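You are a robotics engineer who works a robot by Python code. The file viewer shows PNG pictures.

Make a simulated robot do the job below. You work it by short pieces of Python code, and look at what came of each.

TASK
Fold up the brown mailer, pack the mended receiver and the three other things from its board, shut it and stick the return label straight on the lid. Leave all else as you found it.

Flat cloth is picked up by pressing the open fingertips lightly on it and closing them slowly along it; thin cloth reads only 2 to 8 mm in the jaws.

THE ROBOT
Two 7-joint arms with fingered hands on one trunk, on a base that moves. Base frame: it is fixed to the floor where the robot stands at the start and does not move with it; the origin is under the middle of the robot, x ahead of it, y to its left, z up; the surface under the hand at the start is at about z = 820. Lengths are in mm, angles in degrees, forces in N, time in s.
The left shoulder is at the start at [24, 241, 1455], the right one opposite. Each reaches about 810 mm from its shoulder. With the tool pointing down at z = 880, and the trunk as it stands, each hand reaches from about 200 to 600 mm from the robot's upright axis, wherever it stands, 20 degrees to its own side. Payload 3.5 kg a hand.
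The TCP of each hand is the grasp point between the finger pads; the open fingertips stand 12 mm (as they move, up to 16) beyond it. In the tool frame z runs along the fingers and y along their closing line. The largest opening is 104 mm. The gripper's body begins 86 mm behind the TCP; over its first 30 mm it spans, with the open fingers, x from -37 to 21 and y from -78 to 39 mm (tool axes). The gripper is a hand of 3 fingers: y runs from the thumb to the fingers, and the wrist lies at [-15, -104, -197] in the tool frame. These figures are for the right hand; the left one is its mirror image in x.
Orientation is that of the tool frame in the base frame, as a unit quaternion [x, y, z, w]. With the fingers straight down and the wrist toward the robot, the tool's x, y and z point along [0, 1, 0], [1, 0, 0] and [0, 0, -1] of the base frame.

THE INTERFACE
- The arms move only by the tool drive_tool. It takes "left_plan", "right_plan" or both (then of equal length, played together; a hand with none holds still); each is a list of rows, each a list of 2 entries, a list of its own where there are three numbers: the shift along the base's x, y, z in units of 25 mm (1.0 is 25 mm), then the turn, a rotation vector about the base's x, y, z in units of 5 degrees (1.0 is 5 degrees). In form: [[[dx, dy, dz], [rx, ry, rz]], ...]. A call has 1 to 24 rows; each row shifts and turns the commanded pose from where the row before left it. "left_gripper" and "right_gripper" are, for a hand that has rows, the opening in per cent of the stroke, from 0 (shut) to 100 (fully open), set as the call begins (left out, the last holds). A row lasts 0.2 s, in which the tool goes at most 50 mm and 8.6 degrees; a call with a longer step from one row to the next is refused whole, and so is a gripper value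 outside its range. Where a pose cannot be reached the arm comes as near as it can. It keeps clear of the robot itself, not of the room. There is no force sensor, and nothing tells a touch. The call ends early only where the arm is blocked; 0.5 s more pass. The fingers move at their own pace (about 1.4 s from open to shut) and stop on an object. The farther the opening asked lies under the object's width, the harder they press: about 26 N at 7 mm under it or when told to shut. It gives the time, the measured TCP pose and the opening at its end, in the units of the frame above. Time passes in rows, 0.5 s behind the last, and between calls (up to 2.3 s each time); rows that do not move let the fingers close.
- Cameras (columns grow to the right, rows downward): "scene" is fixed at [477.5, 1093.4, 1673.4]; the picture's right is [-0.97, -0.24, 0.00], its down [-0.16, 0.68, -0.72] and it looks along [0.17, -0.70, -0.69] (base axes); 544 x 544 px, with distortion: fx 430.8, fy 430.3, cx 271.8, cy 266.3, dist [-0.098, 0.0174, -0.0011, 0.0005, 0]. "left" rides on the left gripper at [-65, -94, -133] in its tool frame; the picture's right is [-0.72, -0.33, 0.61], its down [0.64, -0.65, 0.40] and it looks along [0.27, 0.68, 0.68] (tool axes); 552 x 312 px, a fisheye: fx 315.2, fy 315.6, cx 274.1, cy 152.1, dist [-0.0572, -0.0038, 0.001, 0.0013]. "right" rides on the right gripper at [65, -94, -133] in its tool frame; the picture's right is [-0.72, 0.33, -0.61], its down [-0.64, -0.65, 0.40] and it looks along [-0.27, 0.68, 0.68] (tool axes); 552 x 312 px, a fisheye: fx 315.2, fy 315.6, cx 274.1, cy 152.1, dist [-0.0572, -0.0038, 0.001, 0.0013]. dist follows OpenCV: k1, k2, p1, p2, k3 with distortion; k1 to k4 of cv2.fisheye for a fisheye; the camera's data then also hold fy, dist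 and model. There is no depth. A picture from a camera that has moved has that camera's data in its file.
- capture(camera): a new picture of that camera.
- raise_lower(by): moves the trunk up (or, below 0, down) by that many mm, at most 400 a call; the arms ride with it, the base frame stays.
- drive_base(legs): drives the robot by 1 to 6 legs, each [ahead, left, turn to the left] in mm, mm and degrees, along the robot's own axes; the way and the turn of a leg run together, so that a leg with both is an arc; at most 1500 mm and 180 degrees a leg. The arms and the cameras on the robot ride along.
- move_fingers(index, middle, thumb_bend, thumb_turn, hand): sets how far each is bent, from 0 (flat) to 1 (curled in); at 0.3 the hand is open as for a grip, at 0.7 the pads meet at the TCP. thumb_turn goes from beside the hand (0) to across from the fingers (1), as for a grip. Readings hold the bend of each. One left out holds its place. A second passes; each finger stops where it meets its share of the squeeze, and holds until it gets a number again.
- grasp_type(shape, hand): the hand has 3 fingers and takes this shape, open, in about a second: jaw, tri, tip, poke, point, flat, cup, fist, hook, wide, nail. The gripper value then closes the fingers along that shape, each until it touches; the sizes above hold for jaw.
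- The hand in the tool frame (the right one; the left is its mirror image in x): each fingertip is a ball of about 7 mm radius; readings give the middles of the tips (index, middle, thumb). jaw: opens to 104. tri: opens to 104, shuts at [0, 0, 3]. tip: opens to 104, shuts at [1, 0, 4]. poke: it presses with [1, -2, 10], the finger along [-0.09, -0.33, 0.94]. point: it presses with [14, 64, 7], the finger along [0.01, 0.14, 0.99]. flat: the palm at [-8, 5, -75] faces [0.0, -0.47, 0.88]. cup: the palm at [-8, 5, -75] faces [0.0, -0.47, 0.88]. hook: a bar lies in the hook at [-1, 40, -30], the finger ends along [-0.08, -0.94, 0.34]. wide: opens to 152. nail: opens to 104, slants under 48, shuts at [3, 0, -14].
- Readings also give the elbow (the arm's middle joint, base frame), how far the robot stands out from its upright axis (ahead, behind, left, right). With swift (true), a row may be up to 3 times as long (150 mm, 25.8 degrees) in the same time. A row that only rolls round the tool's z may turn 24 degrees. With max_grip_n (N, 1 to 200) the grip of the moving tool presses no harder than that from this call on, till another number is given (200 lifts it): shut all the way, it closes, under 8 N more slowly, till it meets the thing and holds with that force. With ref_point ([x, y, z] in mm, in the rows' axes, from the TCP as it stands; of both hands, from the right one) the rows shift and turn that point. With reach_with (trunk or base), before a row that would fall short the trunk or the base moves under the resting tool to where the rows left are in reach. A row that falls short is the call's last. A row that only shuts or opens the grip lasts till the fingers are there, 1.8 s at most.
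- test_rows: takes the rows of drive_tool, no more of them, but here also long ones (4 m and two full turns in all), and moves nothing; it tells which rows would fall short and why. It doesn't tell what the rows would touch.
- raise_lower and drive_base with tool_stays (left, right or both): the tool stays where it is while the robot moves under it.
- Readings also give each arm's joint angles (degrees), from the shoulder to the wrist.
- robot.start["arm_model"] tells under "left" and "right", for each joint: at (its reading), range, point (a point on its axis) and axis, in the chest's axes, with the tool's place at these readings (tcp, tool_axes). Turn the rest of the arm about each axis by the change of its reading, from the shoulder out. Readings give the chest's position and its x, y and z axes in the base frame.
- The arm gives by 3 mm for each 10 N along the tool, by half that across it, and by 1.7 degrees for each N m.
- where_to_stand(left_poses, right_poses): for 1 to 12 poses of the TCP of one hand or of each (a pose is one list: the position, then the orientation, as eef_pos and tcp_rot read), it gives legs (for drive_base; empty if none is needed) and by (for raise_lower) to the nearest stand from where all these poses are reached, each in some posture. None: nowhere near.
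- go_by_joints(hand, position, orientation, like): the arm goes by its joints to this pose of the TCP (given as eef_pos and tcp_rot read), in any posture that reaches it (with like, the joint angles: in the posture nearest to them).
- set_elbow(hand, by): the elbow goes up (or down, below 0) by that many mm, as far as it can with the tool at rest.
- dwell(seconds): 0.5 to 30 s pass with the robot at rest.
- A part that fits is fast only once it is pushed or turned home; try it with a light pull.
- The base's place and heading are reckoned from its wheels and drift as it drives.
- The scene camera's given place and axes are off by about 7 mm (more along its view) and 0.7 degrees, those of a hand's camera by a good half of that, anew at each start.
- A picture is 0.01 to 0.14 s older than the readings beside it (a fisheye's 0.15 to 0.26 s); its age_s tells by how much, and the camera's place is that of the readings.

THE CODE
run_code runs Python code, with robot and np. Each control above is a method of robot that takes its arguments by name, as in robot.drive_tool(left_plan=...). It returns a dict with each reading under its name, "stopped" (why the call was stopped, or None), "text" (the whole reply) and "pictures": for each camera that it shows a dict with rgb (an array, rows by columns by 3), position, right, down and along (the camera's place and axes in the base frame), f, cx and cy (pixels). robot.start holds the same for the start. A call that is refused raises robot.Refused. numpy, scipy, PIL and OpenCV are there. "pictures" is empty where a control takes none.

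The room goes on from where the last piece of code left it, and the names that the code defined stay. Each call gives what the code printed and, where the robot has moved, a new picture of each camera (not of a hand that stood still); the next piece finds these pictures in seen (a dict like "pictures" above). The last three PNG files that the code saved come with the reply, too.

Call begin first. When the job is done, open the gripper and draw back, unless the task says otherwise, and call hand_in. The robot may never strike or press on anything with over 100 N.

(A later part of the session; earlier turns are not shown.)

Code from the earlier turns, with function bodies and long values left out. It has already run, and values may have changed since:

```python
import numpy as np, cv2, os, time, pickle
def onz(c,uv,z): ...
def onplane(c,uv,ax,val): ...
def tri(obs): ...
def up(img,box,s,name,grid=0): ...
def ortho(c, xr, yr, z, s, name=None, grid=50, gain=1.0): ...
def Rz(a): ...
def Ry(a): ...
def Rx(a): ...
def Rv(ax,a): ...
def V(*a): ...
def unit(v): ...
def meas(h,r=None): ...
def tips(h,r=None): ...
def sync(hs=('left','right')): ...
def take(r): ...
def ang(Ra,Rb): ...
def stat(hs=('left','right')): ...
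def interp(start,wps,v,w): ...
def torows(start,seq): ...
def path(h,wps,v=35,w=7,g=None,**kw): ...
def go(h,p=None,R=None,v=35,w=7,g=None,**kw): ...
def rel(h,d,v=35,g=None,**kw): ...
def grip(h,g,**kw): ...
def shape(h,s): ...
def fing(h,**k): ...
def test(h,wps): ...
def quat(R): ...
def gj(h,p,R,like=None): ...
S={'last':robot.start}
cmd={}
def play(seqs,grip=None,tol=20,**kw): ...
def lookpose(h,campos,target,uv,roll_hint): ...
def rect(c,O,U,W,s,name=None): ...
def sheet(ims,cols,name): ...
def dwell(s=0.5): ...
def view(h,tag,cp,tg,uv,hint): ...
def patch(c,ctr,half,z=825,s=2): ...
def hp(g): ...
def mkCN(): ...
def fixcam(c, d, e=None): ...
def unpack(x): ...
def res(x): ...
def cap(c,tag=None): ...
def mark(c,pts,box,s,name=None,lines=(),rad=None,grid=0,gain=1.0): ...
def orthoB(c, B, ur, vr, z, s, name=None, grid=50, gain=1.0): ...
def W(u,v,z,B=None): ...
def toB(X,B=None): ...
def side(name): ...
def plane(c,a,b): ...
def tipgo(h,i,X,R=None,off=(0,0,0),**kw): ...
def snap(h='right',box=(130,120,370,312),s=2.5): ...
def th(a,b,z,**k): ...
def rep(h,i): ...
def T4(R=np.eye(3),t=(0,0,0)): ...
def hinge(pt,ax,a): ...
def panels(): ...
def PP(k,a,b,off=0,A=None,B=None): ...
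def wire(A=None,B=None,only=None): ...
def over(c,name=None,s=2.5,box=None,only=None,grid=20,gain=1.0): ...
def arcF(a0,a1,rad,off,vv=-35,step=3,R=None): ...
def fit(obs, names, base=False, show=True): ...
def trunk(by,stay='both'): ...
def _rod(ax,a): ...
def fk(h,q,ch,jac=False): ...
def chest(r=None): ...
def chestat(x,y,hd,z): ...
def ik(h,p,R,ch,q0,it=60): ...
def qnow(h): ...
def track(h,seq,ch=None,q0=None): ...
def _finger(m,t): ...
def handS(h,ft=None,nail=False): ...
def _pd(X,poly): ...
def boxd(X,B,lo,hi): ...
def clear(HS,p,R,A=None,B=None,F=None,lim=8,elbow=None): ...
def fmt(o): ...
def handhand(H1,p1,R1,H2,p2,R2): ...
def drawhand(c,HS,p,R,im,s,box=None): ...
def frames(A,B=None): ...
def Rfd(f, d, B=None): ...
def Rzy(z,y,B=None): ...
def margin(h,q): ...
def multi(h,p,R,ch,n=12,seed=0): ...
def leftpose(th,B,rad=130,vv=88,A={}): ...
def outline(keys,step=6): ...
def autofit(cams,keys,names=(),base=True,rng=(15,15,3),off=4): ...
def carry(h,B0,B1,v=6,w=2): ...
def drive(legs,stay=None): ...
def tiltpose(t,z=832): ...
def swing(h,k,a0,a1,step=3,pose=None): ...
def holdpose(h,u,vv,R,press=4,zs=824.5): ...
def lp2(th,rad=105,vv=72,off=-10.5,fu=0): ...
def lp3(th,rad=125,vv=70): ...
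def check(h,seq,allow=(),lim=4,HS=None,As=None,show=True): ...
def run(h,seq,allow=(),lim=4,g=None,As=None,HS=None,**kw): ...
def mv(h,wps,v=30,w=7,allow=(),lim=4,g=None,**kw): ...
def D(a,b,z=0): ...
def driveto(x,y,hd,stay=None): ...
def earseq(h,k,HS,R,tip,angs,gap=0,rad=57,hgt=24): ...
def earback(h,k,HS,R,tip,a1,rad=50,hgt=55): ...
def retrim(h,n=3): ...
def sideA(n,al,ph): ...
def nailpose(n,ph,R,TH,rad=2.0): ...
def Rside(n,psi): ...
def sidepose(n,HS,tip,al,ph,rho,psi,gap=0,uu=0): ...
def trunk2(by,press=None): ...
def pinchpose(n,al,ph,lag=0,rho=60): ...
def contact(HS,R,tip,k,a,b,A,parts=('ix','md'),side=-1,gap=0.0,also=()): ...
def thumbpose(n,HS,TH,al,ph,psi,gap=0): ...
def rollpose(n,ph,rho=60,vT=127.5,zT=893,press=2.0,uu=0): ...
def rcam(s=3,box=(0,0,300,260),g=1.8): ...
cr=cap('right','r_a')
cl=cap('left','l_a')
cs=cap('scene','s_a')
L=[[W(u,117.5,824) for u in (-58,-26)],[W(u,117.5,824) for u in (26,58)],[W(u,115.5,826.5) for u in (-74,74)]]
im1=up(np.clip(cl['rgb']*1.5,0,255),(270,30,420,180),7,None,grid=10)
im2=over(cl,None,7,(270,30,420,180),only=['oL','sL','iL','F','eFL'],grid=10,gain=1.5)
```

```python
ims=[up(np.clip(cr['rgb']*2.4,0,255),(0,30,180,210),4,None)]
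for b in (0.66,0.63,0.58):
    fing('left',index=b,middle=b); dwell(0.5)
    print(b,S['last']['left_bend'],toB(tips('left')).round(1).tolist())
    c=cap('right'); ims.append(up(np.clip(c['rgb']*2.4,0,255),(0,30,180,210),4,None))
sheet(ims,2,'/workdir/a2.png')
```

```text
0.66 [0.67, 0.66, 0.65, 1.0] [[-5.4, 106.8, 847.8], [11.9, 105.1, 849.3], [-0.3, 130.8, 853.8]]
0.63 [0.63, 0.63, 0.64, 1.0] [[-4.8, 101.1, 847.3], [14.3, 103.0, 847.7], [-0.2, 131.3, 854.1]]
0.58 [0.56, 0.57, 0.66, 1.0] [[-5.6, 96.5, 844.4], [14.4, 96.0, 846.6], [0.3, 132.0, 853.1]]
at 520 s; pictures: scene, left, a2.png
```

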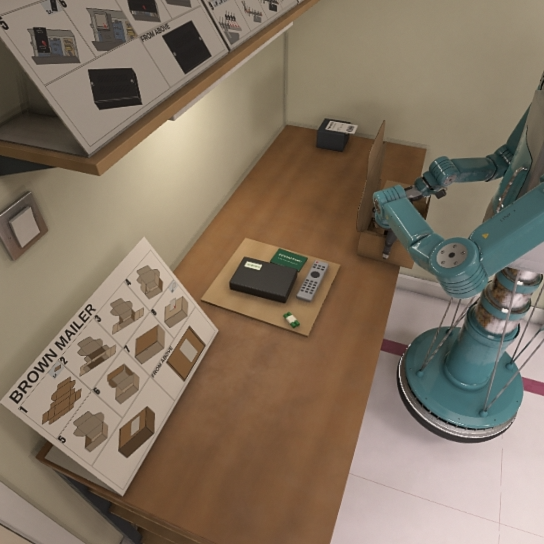

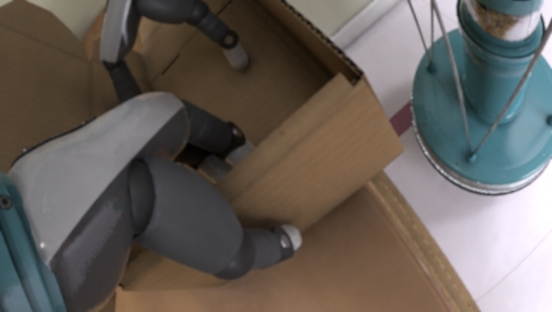

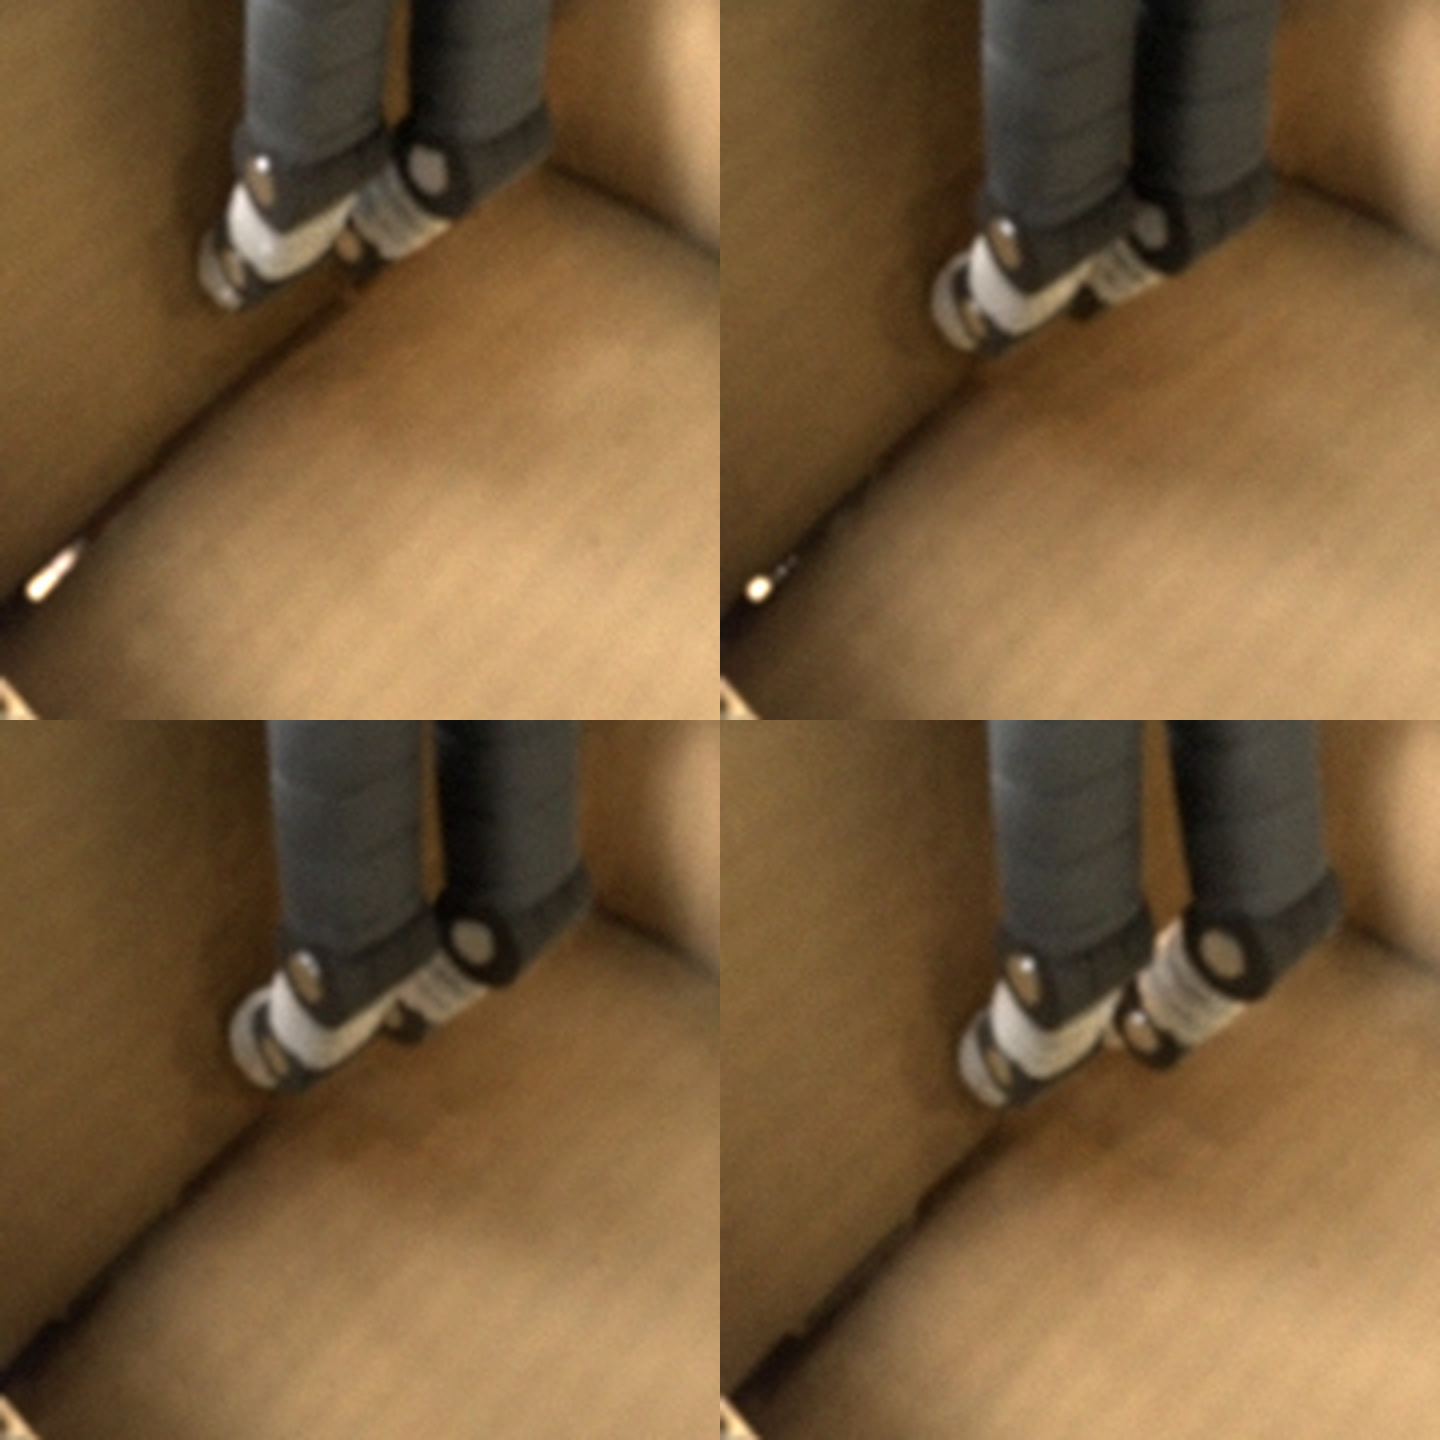

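```python
c=cap('right','r_b')
for uv in [(17.5,183.7),(50,153.7)]: print(toB(onz(c,uv,826)))
im1=up(np.clip(c['rgb']*3.0,0,255),(0,90,130,220),8,None,grid=10)
L=[[W(u,117.5,824) for u in (-58,-26)],[W(u,117.5,824) for u in (26,58)],[W(u,105,826.5) for u in (-74,74)]]
im2=mark(c,[],(0,90,130,220),8,None,L,grid=10,gain=3.0)
sheet([im1,im2],2,'/workdir/a3.png')
```

```text
[[-57.4 104.6 826. ]]
[[-27.1 102.9 826. ]]
at 520 s; pictures: none, as the robot has not moved
```

View /workdir/a3.png

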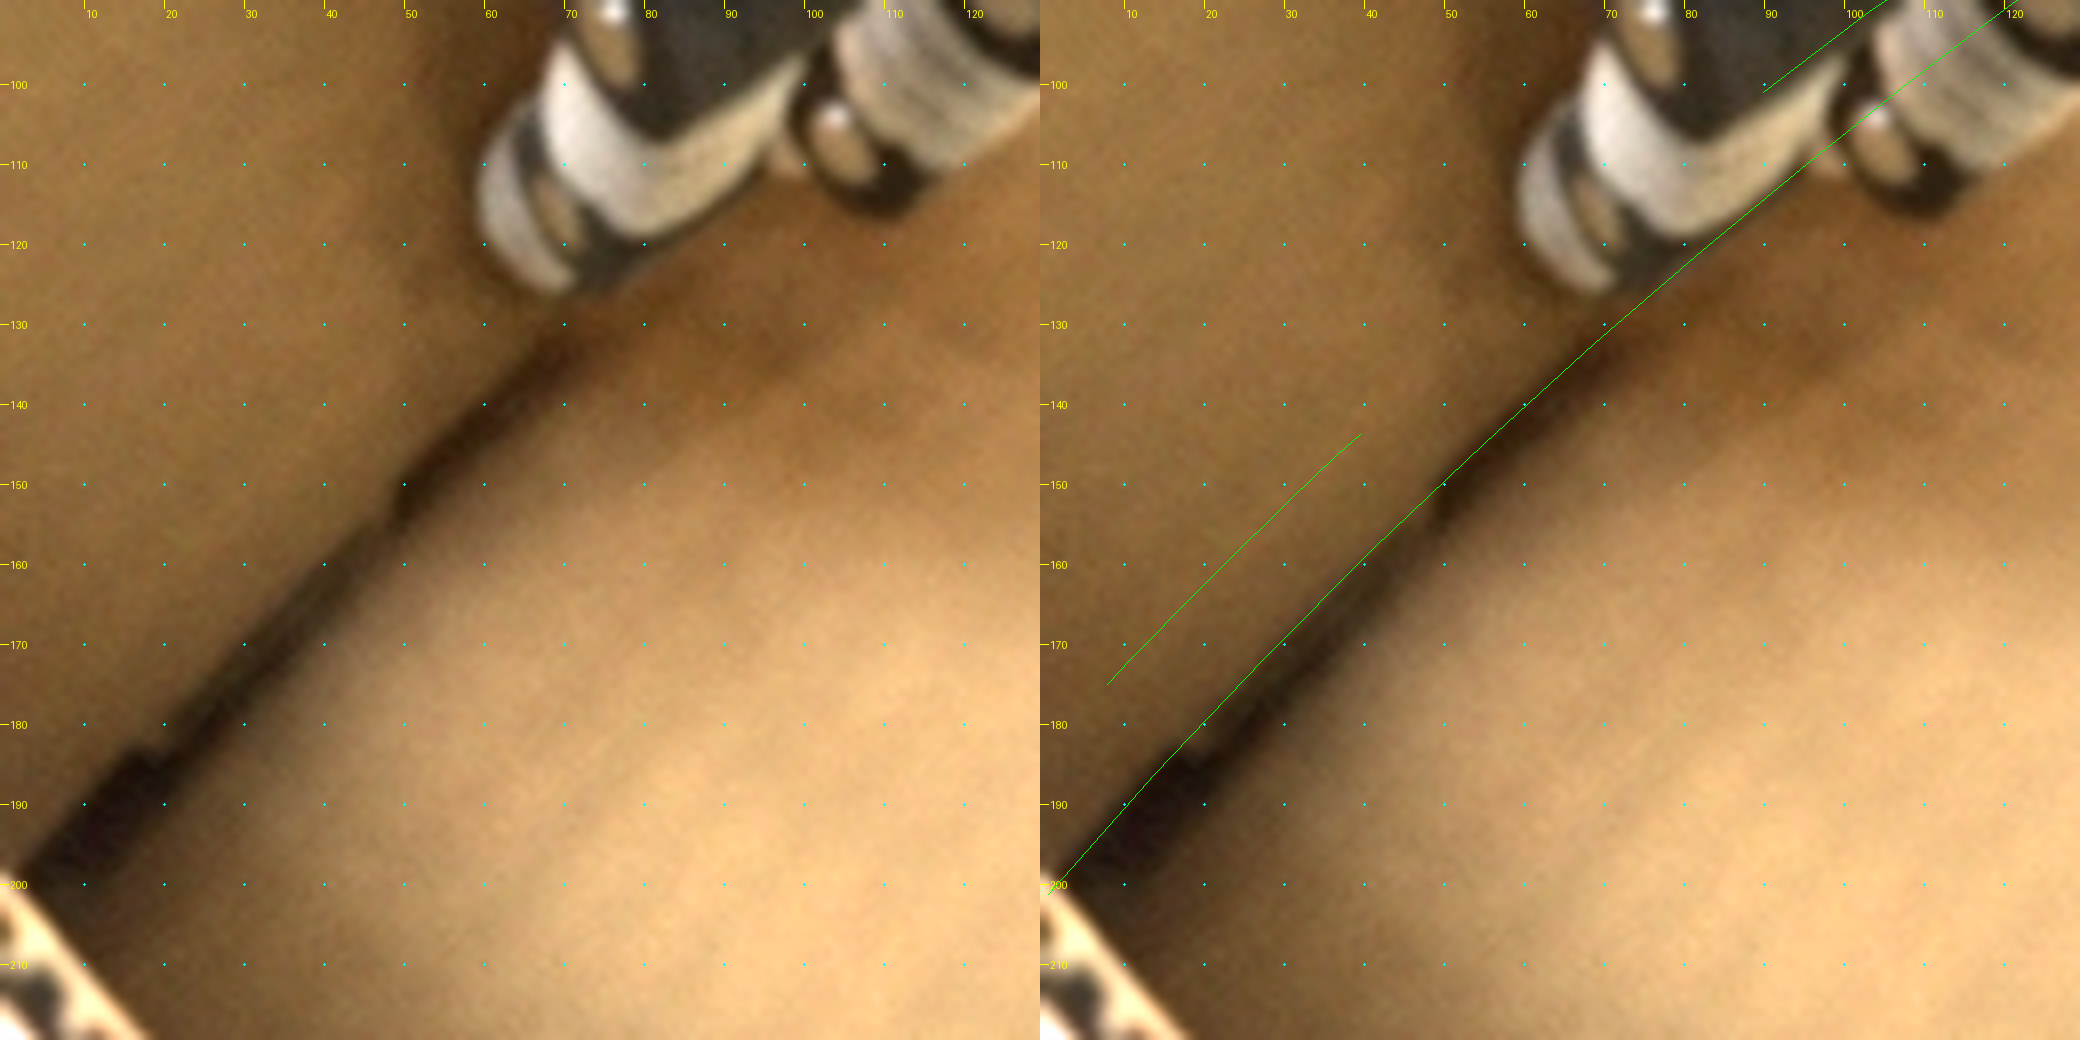

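```python
print(toB(cmd['left'][0]))
R=Rside('L',20)
def jawpose(n,psi,z,vT=131.7,g=16):
    s=1 if n=='L' else -1; R=Rside(n,psi); L=14.5+1.04*g
    th=V(0,-L/2,2.5); w=toB(R@th+W(0,0,0))  # thumb offset in box axes
    return W(0,s*vT-w[1],z),R
p,R=jawpose('L',20,856)
print(toB(p))
seq=interp(cmd['left'],[(p,R)],4,4)
print(check('left',seq,allow=('iL','oL','sL','eFL','eBL')))
play({'left':seq},{'left':16}); stat('left'); print(toB(tips('left')))
ims=[]
def look2():
    a=up(np.clip(cap('right')['rgb']*2.4,0,255),(0,30,180,210),4,None); b=up(np.clip(cap('left')['rgb']*1.4,0,255),(160,0,460,300),2.4,None); return [a,b]
dwell(0.5); ims+=look2()
for z in (850,846,843):
    go('left',*jawpose('L',20,z),v=3); print(z,'err',meas('left')[0]-cmd['left'][0],toB(tips('left')).round(1).tolist())
dwell(0.5); ims+=look2(); sheet(ims,2,'/workdir/a4.png')
```

```text
[  0.  120.2 853. ]
[ -0.  117.9 856. ]
left ik 0 margin 44 hands (86, 'md1', 'ix3') | th3/oL:-5 th3/eFL:-2 th3/eBL:-1 th1/oL:3 th1/sL:4 th2/oL:4 th2/eBL:4 th3/iL:6 th2/eFL:6
True
left p [383.7 157.2 854.7] err [ 1.   3.1 -1.3] a 0.7 w 19.7 jaw q [35, 44, -56, 90, 107, -52, -78] elb [220, 493, 1083]
[[ -6.  107.2 856.3]
 [ 12.1 100.3 859.5]
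 [  0.4 129.5 849.3]]
850 err [1.7 3.7 3.1] [[-5.0, 108.5, 855.1], [11.7, 103.1, 857.6], [1.1, 130.0, 848.5]]
846 err [1.  2.8 6.5] [[-5.3, 108.4, 854.8], [11.8, 99.8, 856.1], [-0.1, 129.4, 848.6]]
843 err [0.9 2.8 9. ] [[-5.0, 109.0, 853.7], [11.7, 99.8, 855.6], [-0.0, 130.0, 847.1]]
at 526 s; pictures: scene, left, a4.png
```

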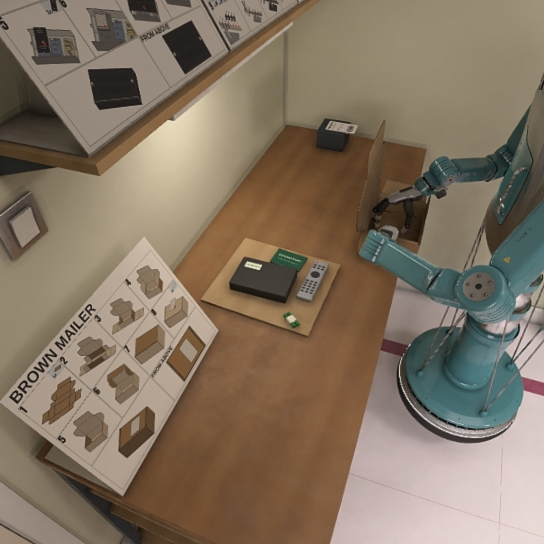

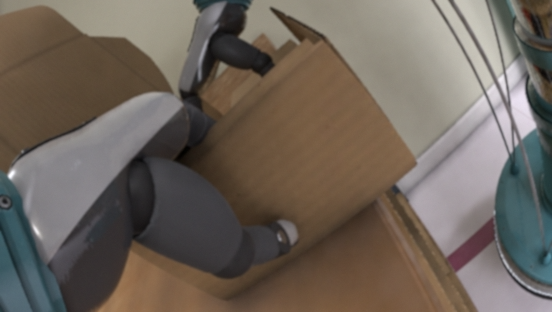

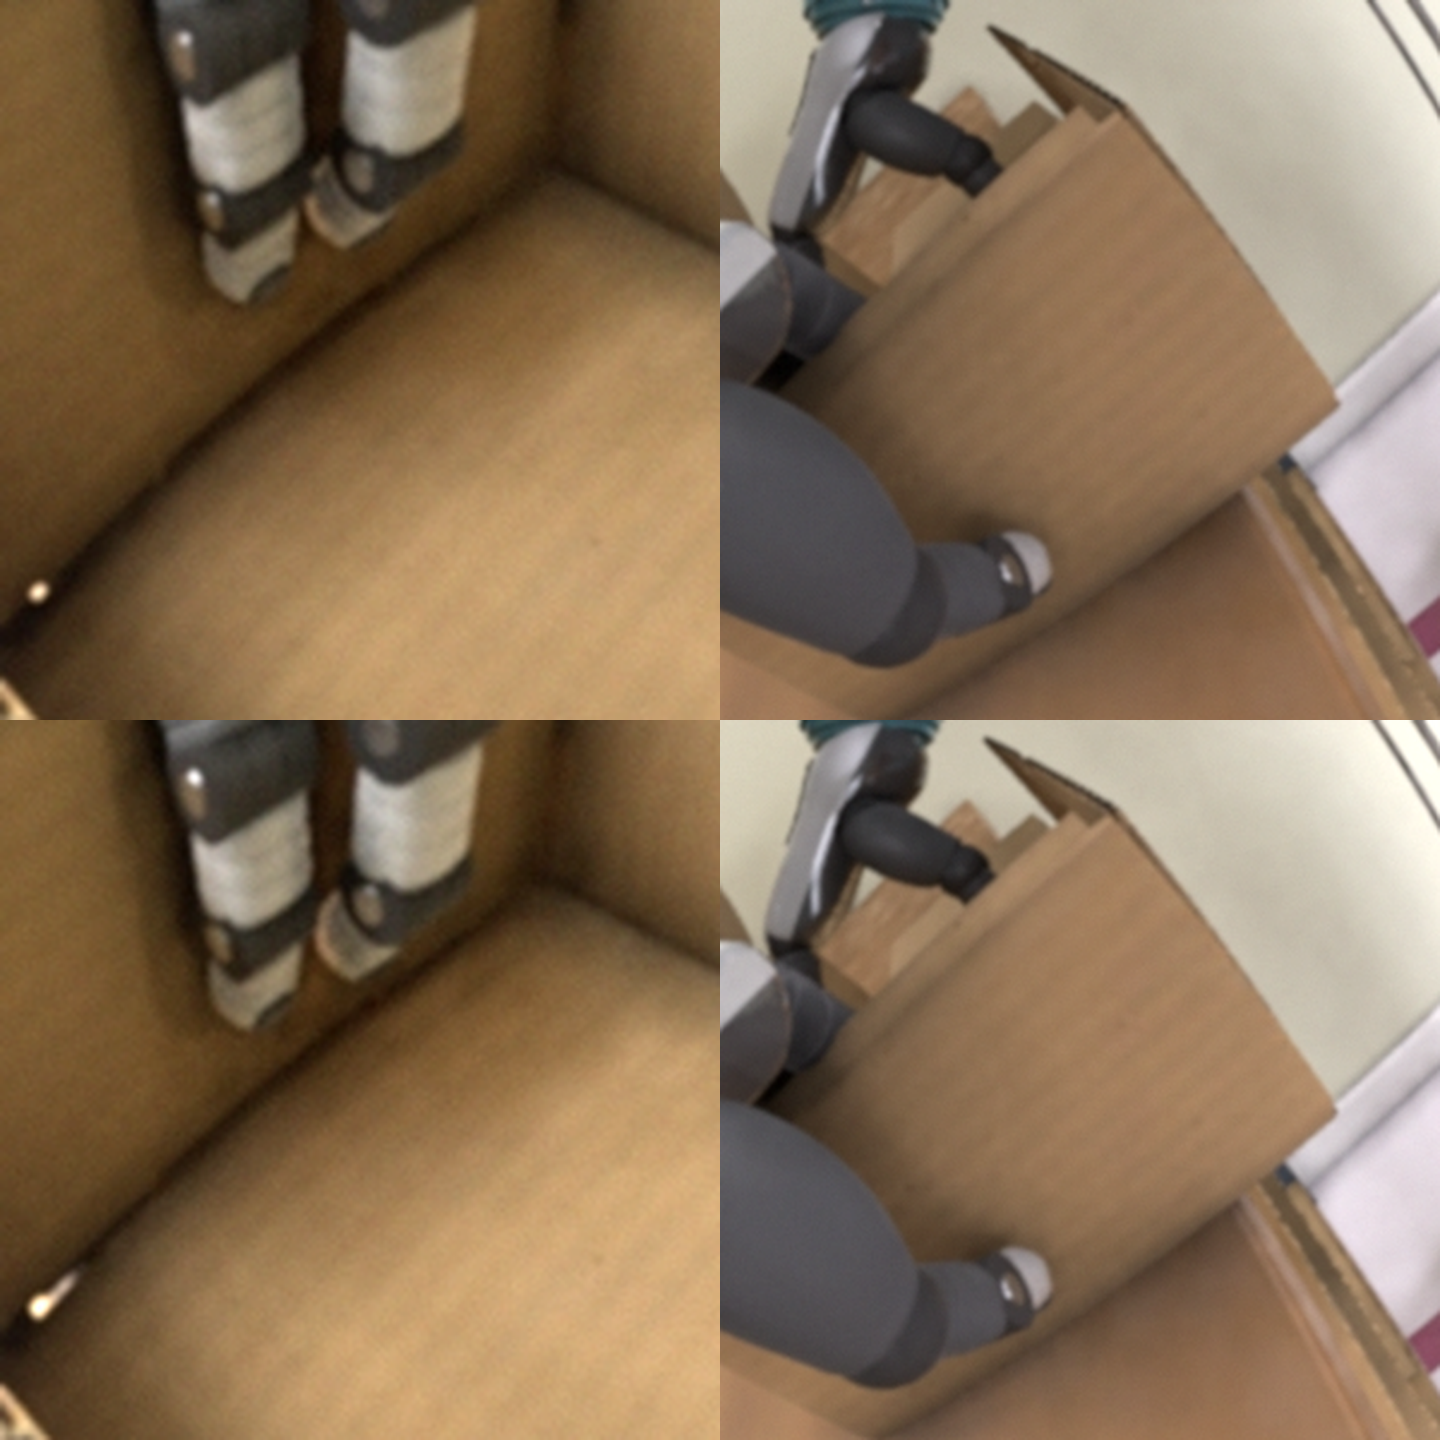

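```python
go('left',*jawpose('L',20,848),v=3); print('err',meas('left')[0]-cmd['left'][0])
ims=[]
for b in (0.6,0.5):
    fing('left',index=b,middle=b); dwell(0.5)
    print(b,S['last']['left_bend'],toB(tips('left')).round(1).tolist(),'err',meas('left')[0]-cmd['left'][0])
    ims+=look2()
sheet(ims,2,'/workdir/a5.png')
```

```text
err [2.8 1.6 4.7]
0.6 [0.6, 0.6, 0.66, 1.0] [[-5.1, 98.3, 855.6], [10.1, 98.4, 854.5], [0.4, 130.7, 842.6]] err [0.4 2.7 1.5]
0.5 [0.5, 0.51, 0.66, 1.0] [[-5.3, 86.2, 855.9], [9.5, 85.7, 858.3], [-0.1, 130.9, 842.8]] err [0.1 0.4 1.1]
at 530 s; pictures: scene, left, a5.png
```

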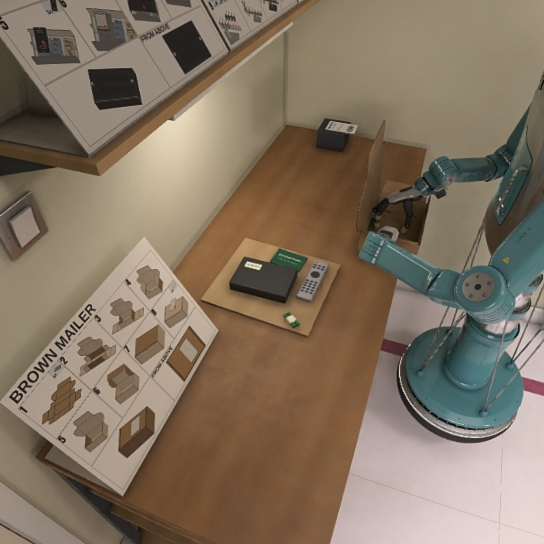

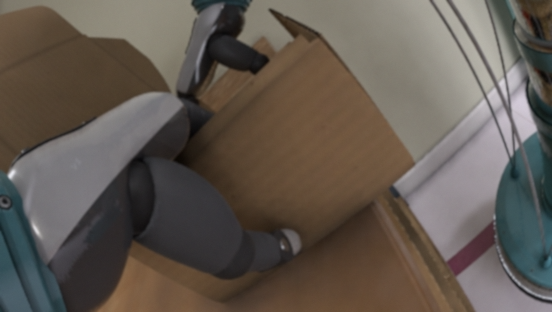

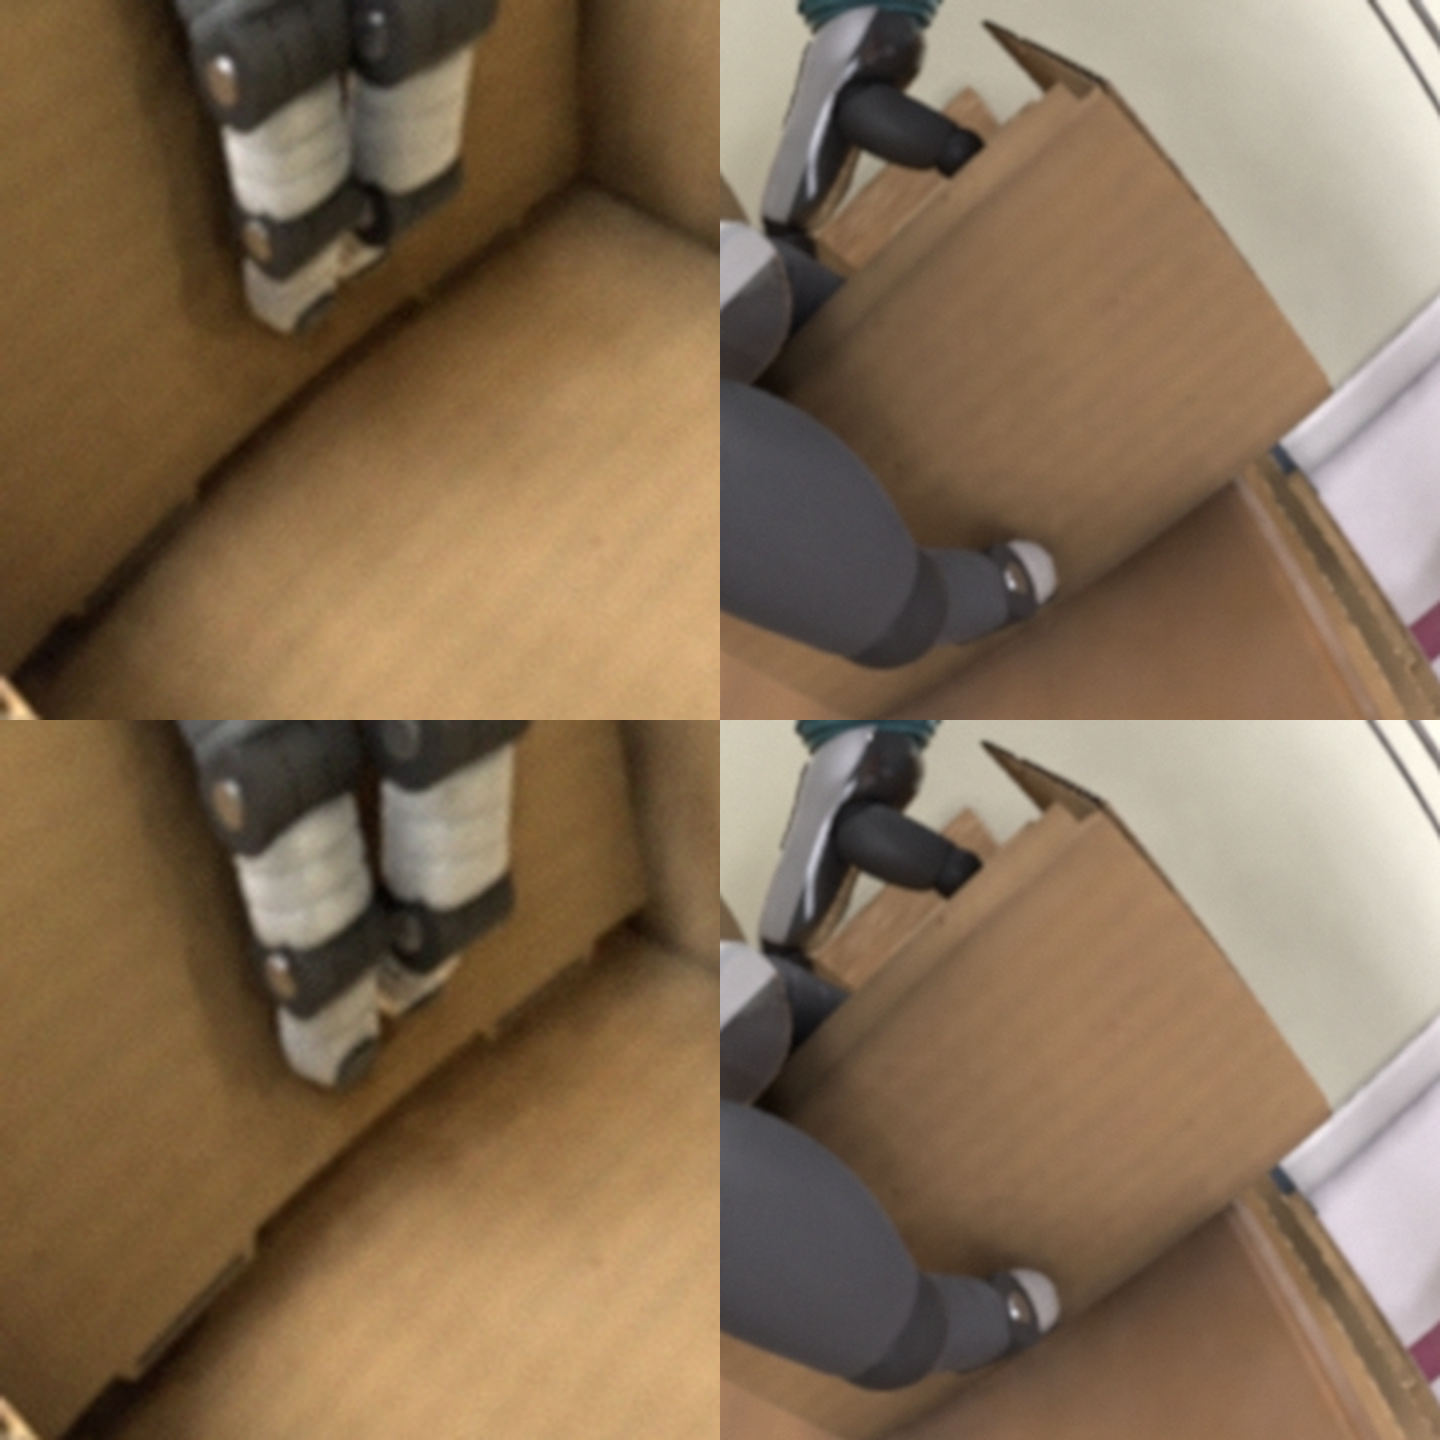

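```python
c2=cap('left','l_c'); c3=cap('right','r_c')
print(toB(c2['position']))
im1=up(np.clip(c2['rgb']*1.5,0,255),(250,0,360,110),9,None,grid=10)
im2=over(c2,None,9,(250,0,360,110),only=['oL','sL','F'],grid=10,gain=1.5)
sheet([im1,im2],2,'/workdir/b1.png')
up(np.clip(c3['rgb']*2.4,0,255),(0,0,220,220),6,'/workdir/b2.png',grid=10)
dwell(0.5)
```

```text
[-70.4 250.7 944.4]
at 531 s; pictures: scene, b1.png, b2.png
```

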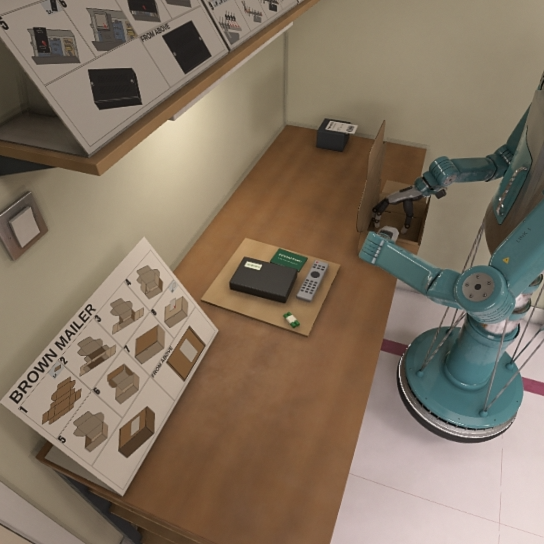

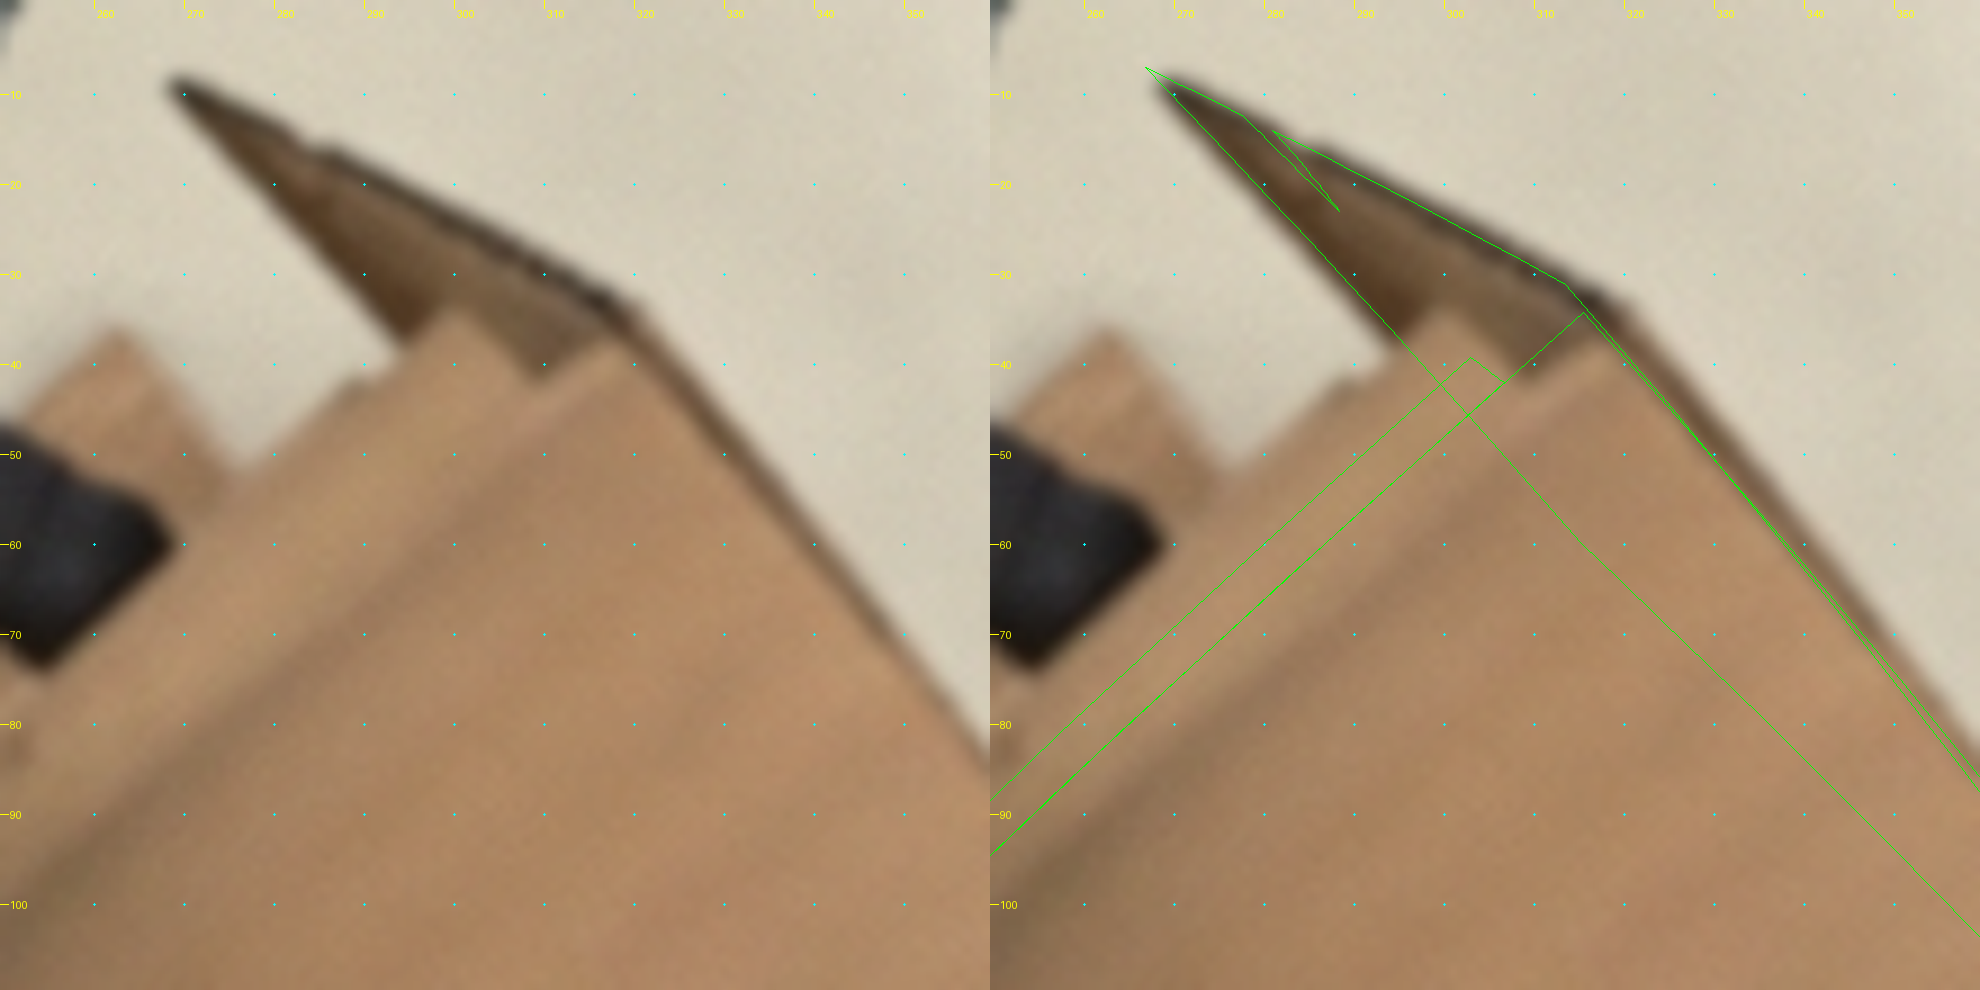

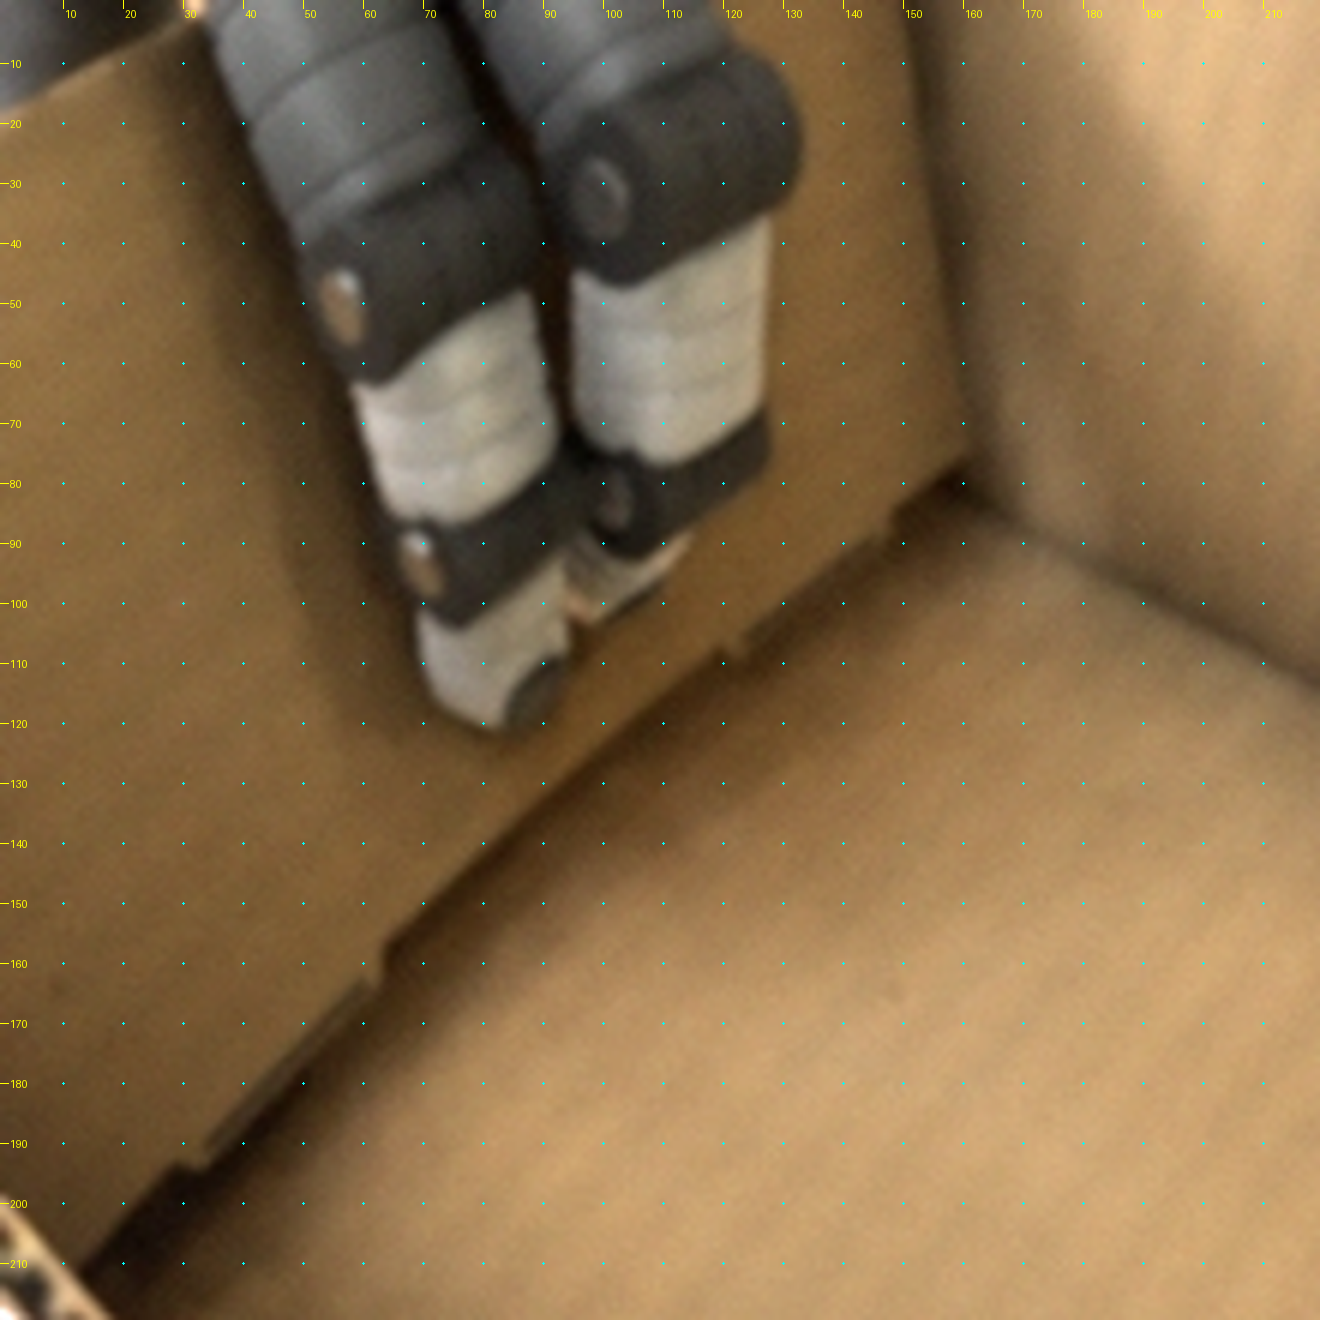

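```python
fing('left',index=0.57,middle=0.57)
ims=[]
for z in (845,842,839,836):
    go('left',*jawpose('L',20,z),v=3); e=meas('left')[0]-cmd['left'][0]; print(z,'err',e,toB(tips('left')).round(1).tolist())
    if e[2]>3.2: break
dwell(0.5); ims+=look2(); sheet(ims,2,'/workdir/a6.png')
```

```text
845 err [0.9 0.9 1.3] [[-5.0, 93.4, 850.8], [10.7, 95.7, 851.5], [0.6, 131.5, 840.0]]
842 err [-0.1  0.2  1.6] [[-6.1, 92.4, 848.6], [10.8, 91.9, 848.2], [-0.2, 130.6, 837.3]]
839 err [0.9 0.2 4. ] [[-4.7, 93.3, 848.9], [11.8, 92.1, 847.5], [0.6, 130.9, 835.1]]
at 534 s; pictures: scene, left, a6.png
```

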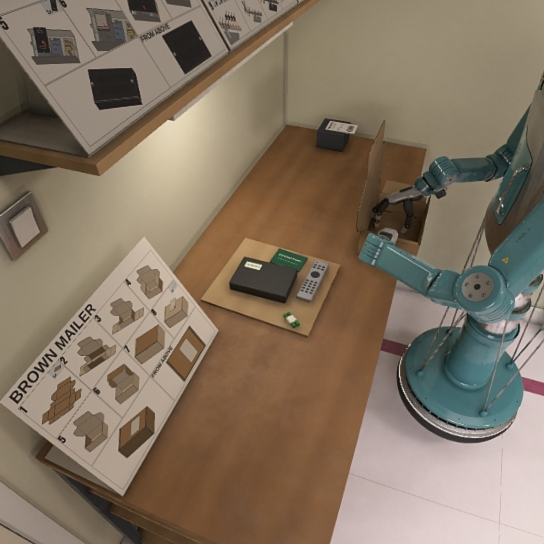

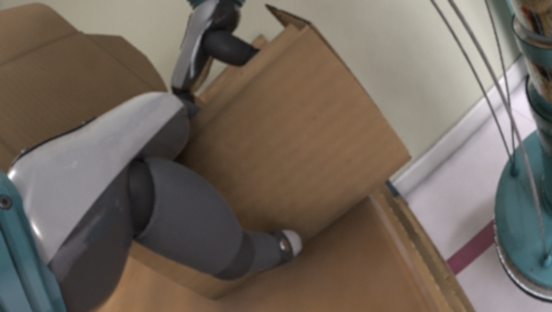

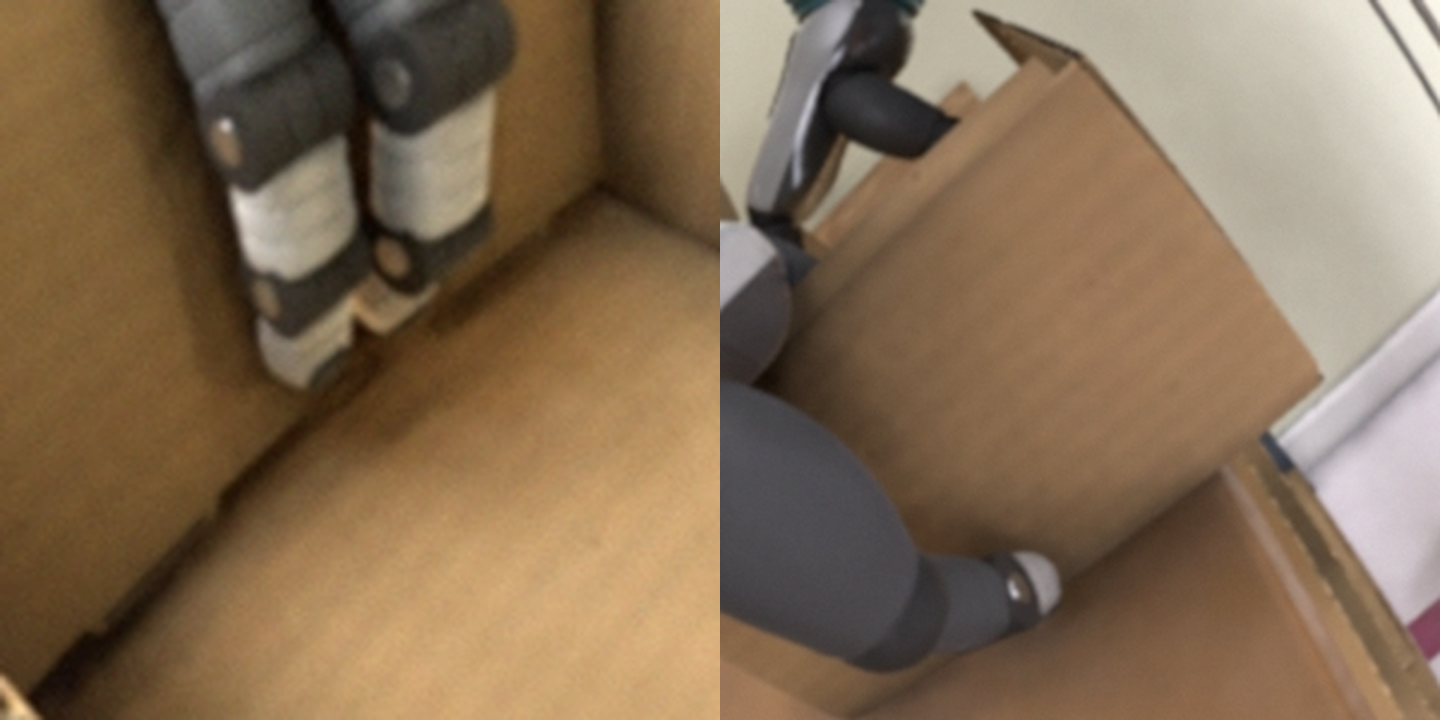

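```python
ims=[]
for b in (0.63,0.68,0.73):
    fing('left',index=b,middle=b); dwell(0.5)
    print(b,S['last']['left_bend'],toB(tips('left')).round(1).tolist(),'err',meas('left')[0]-cmd['left'][0])
    ims+=look2()
sheet(ims[0::2]+ims[1::2],3,'/workdir/a7.png')
```

```text
0.63 [0.6, 0.68, 0.65, 1.0] [[-4.6, 97.7, 844.9], [11.3, 106.9, 842.8], [1.3, 129.6, 834.0]] err [ 1.5 -0.6  3.8]
0.68 [0.63, 0.68, 0.67, 1.0] [[-6.2, 100.0, 842.2], [10.6, 105.9, 840.8], [0.6, 130.4, 833.0]] err [ 0.  -1.8  3. ]
0.73 [0.71, 0.71, 0.67, 1.0] [[-5.5, 110.1, 841.0], [11.5, 110.8, 840.3], [0.3, 130.4, 832.7]] err [ 0.6 -1.9  1.9]
at 539 s; pictures: scene, left
```

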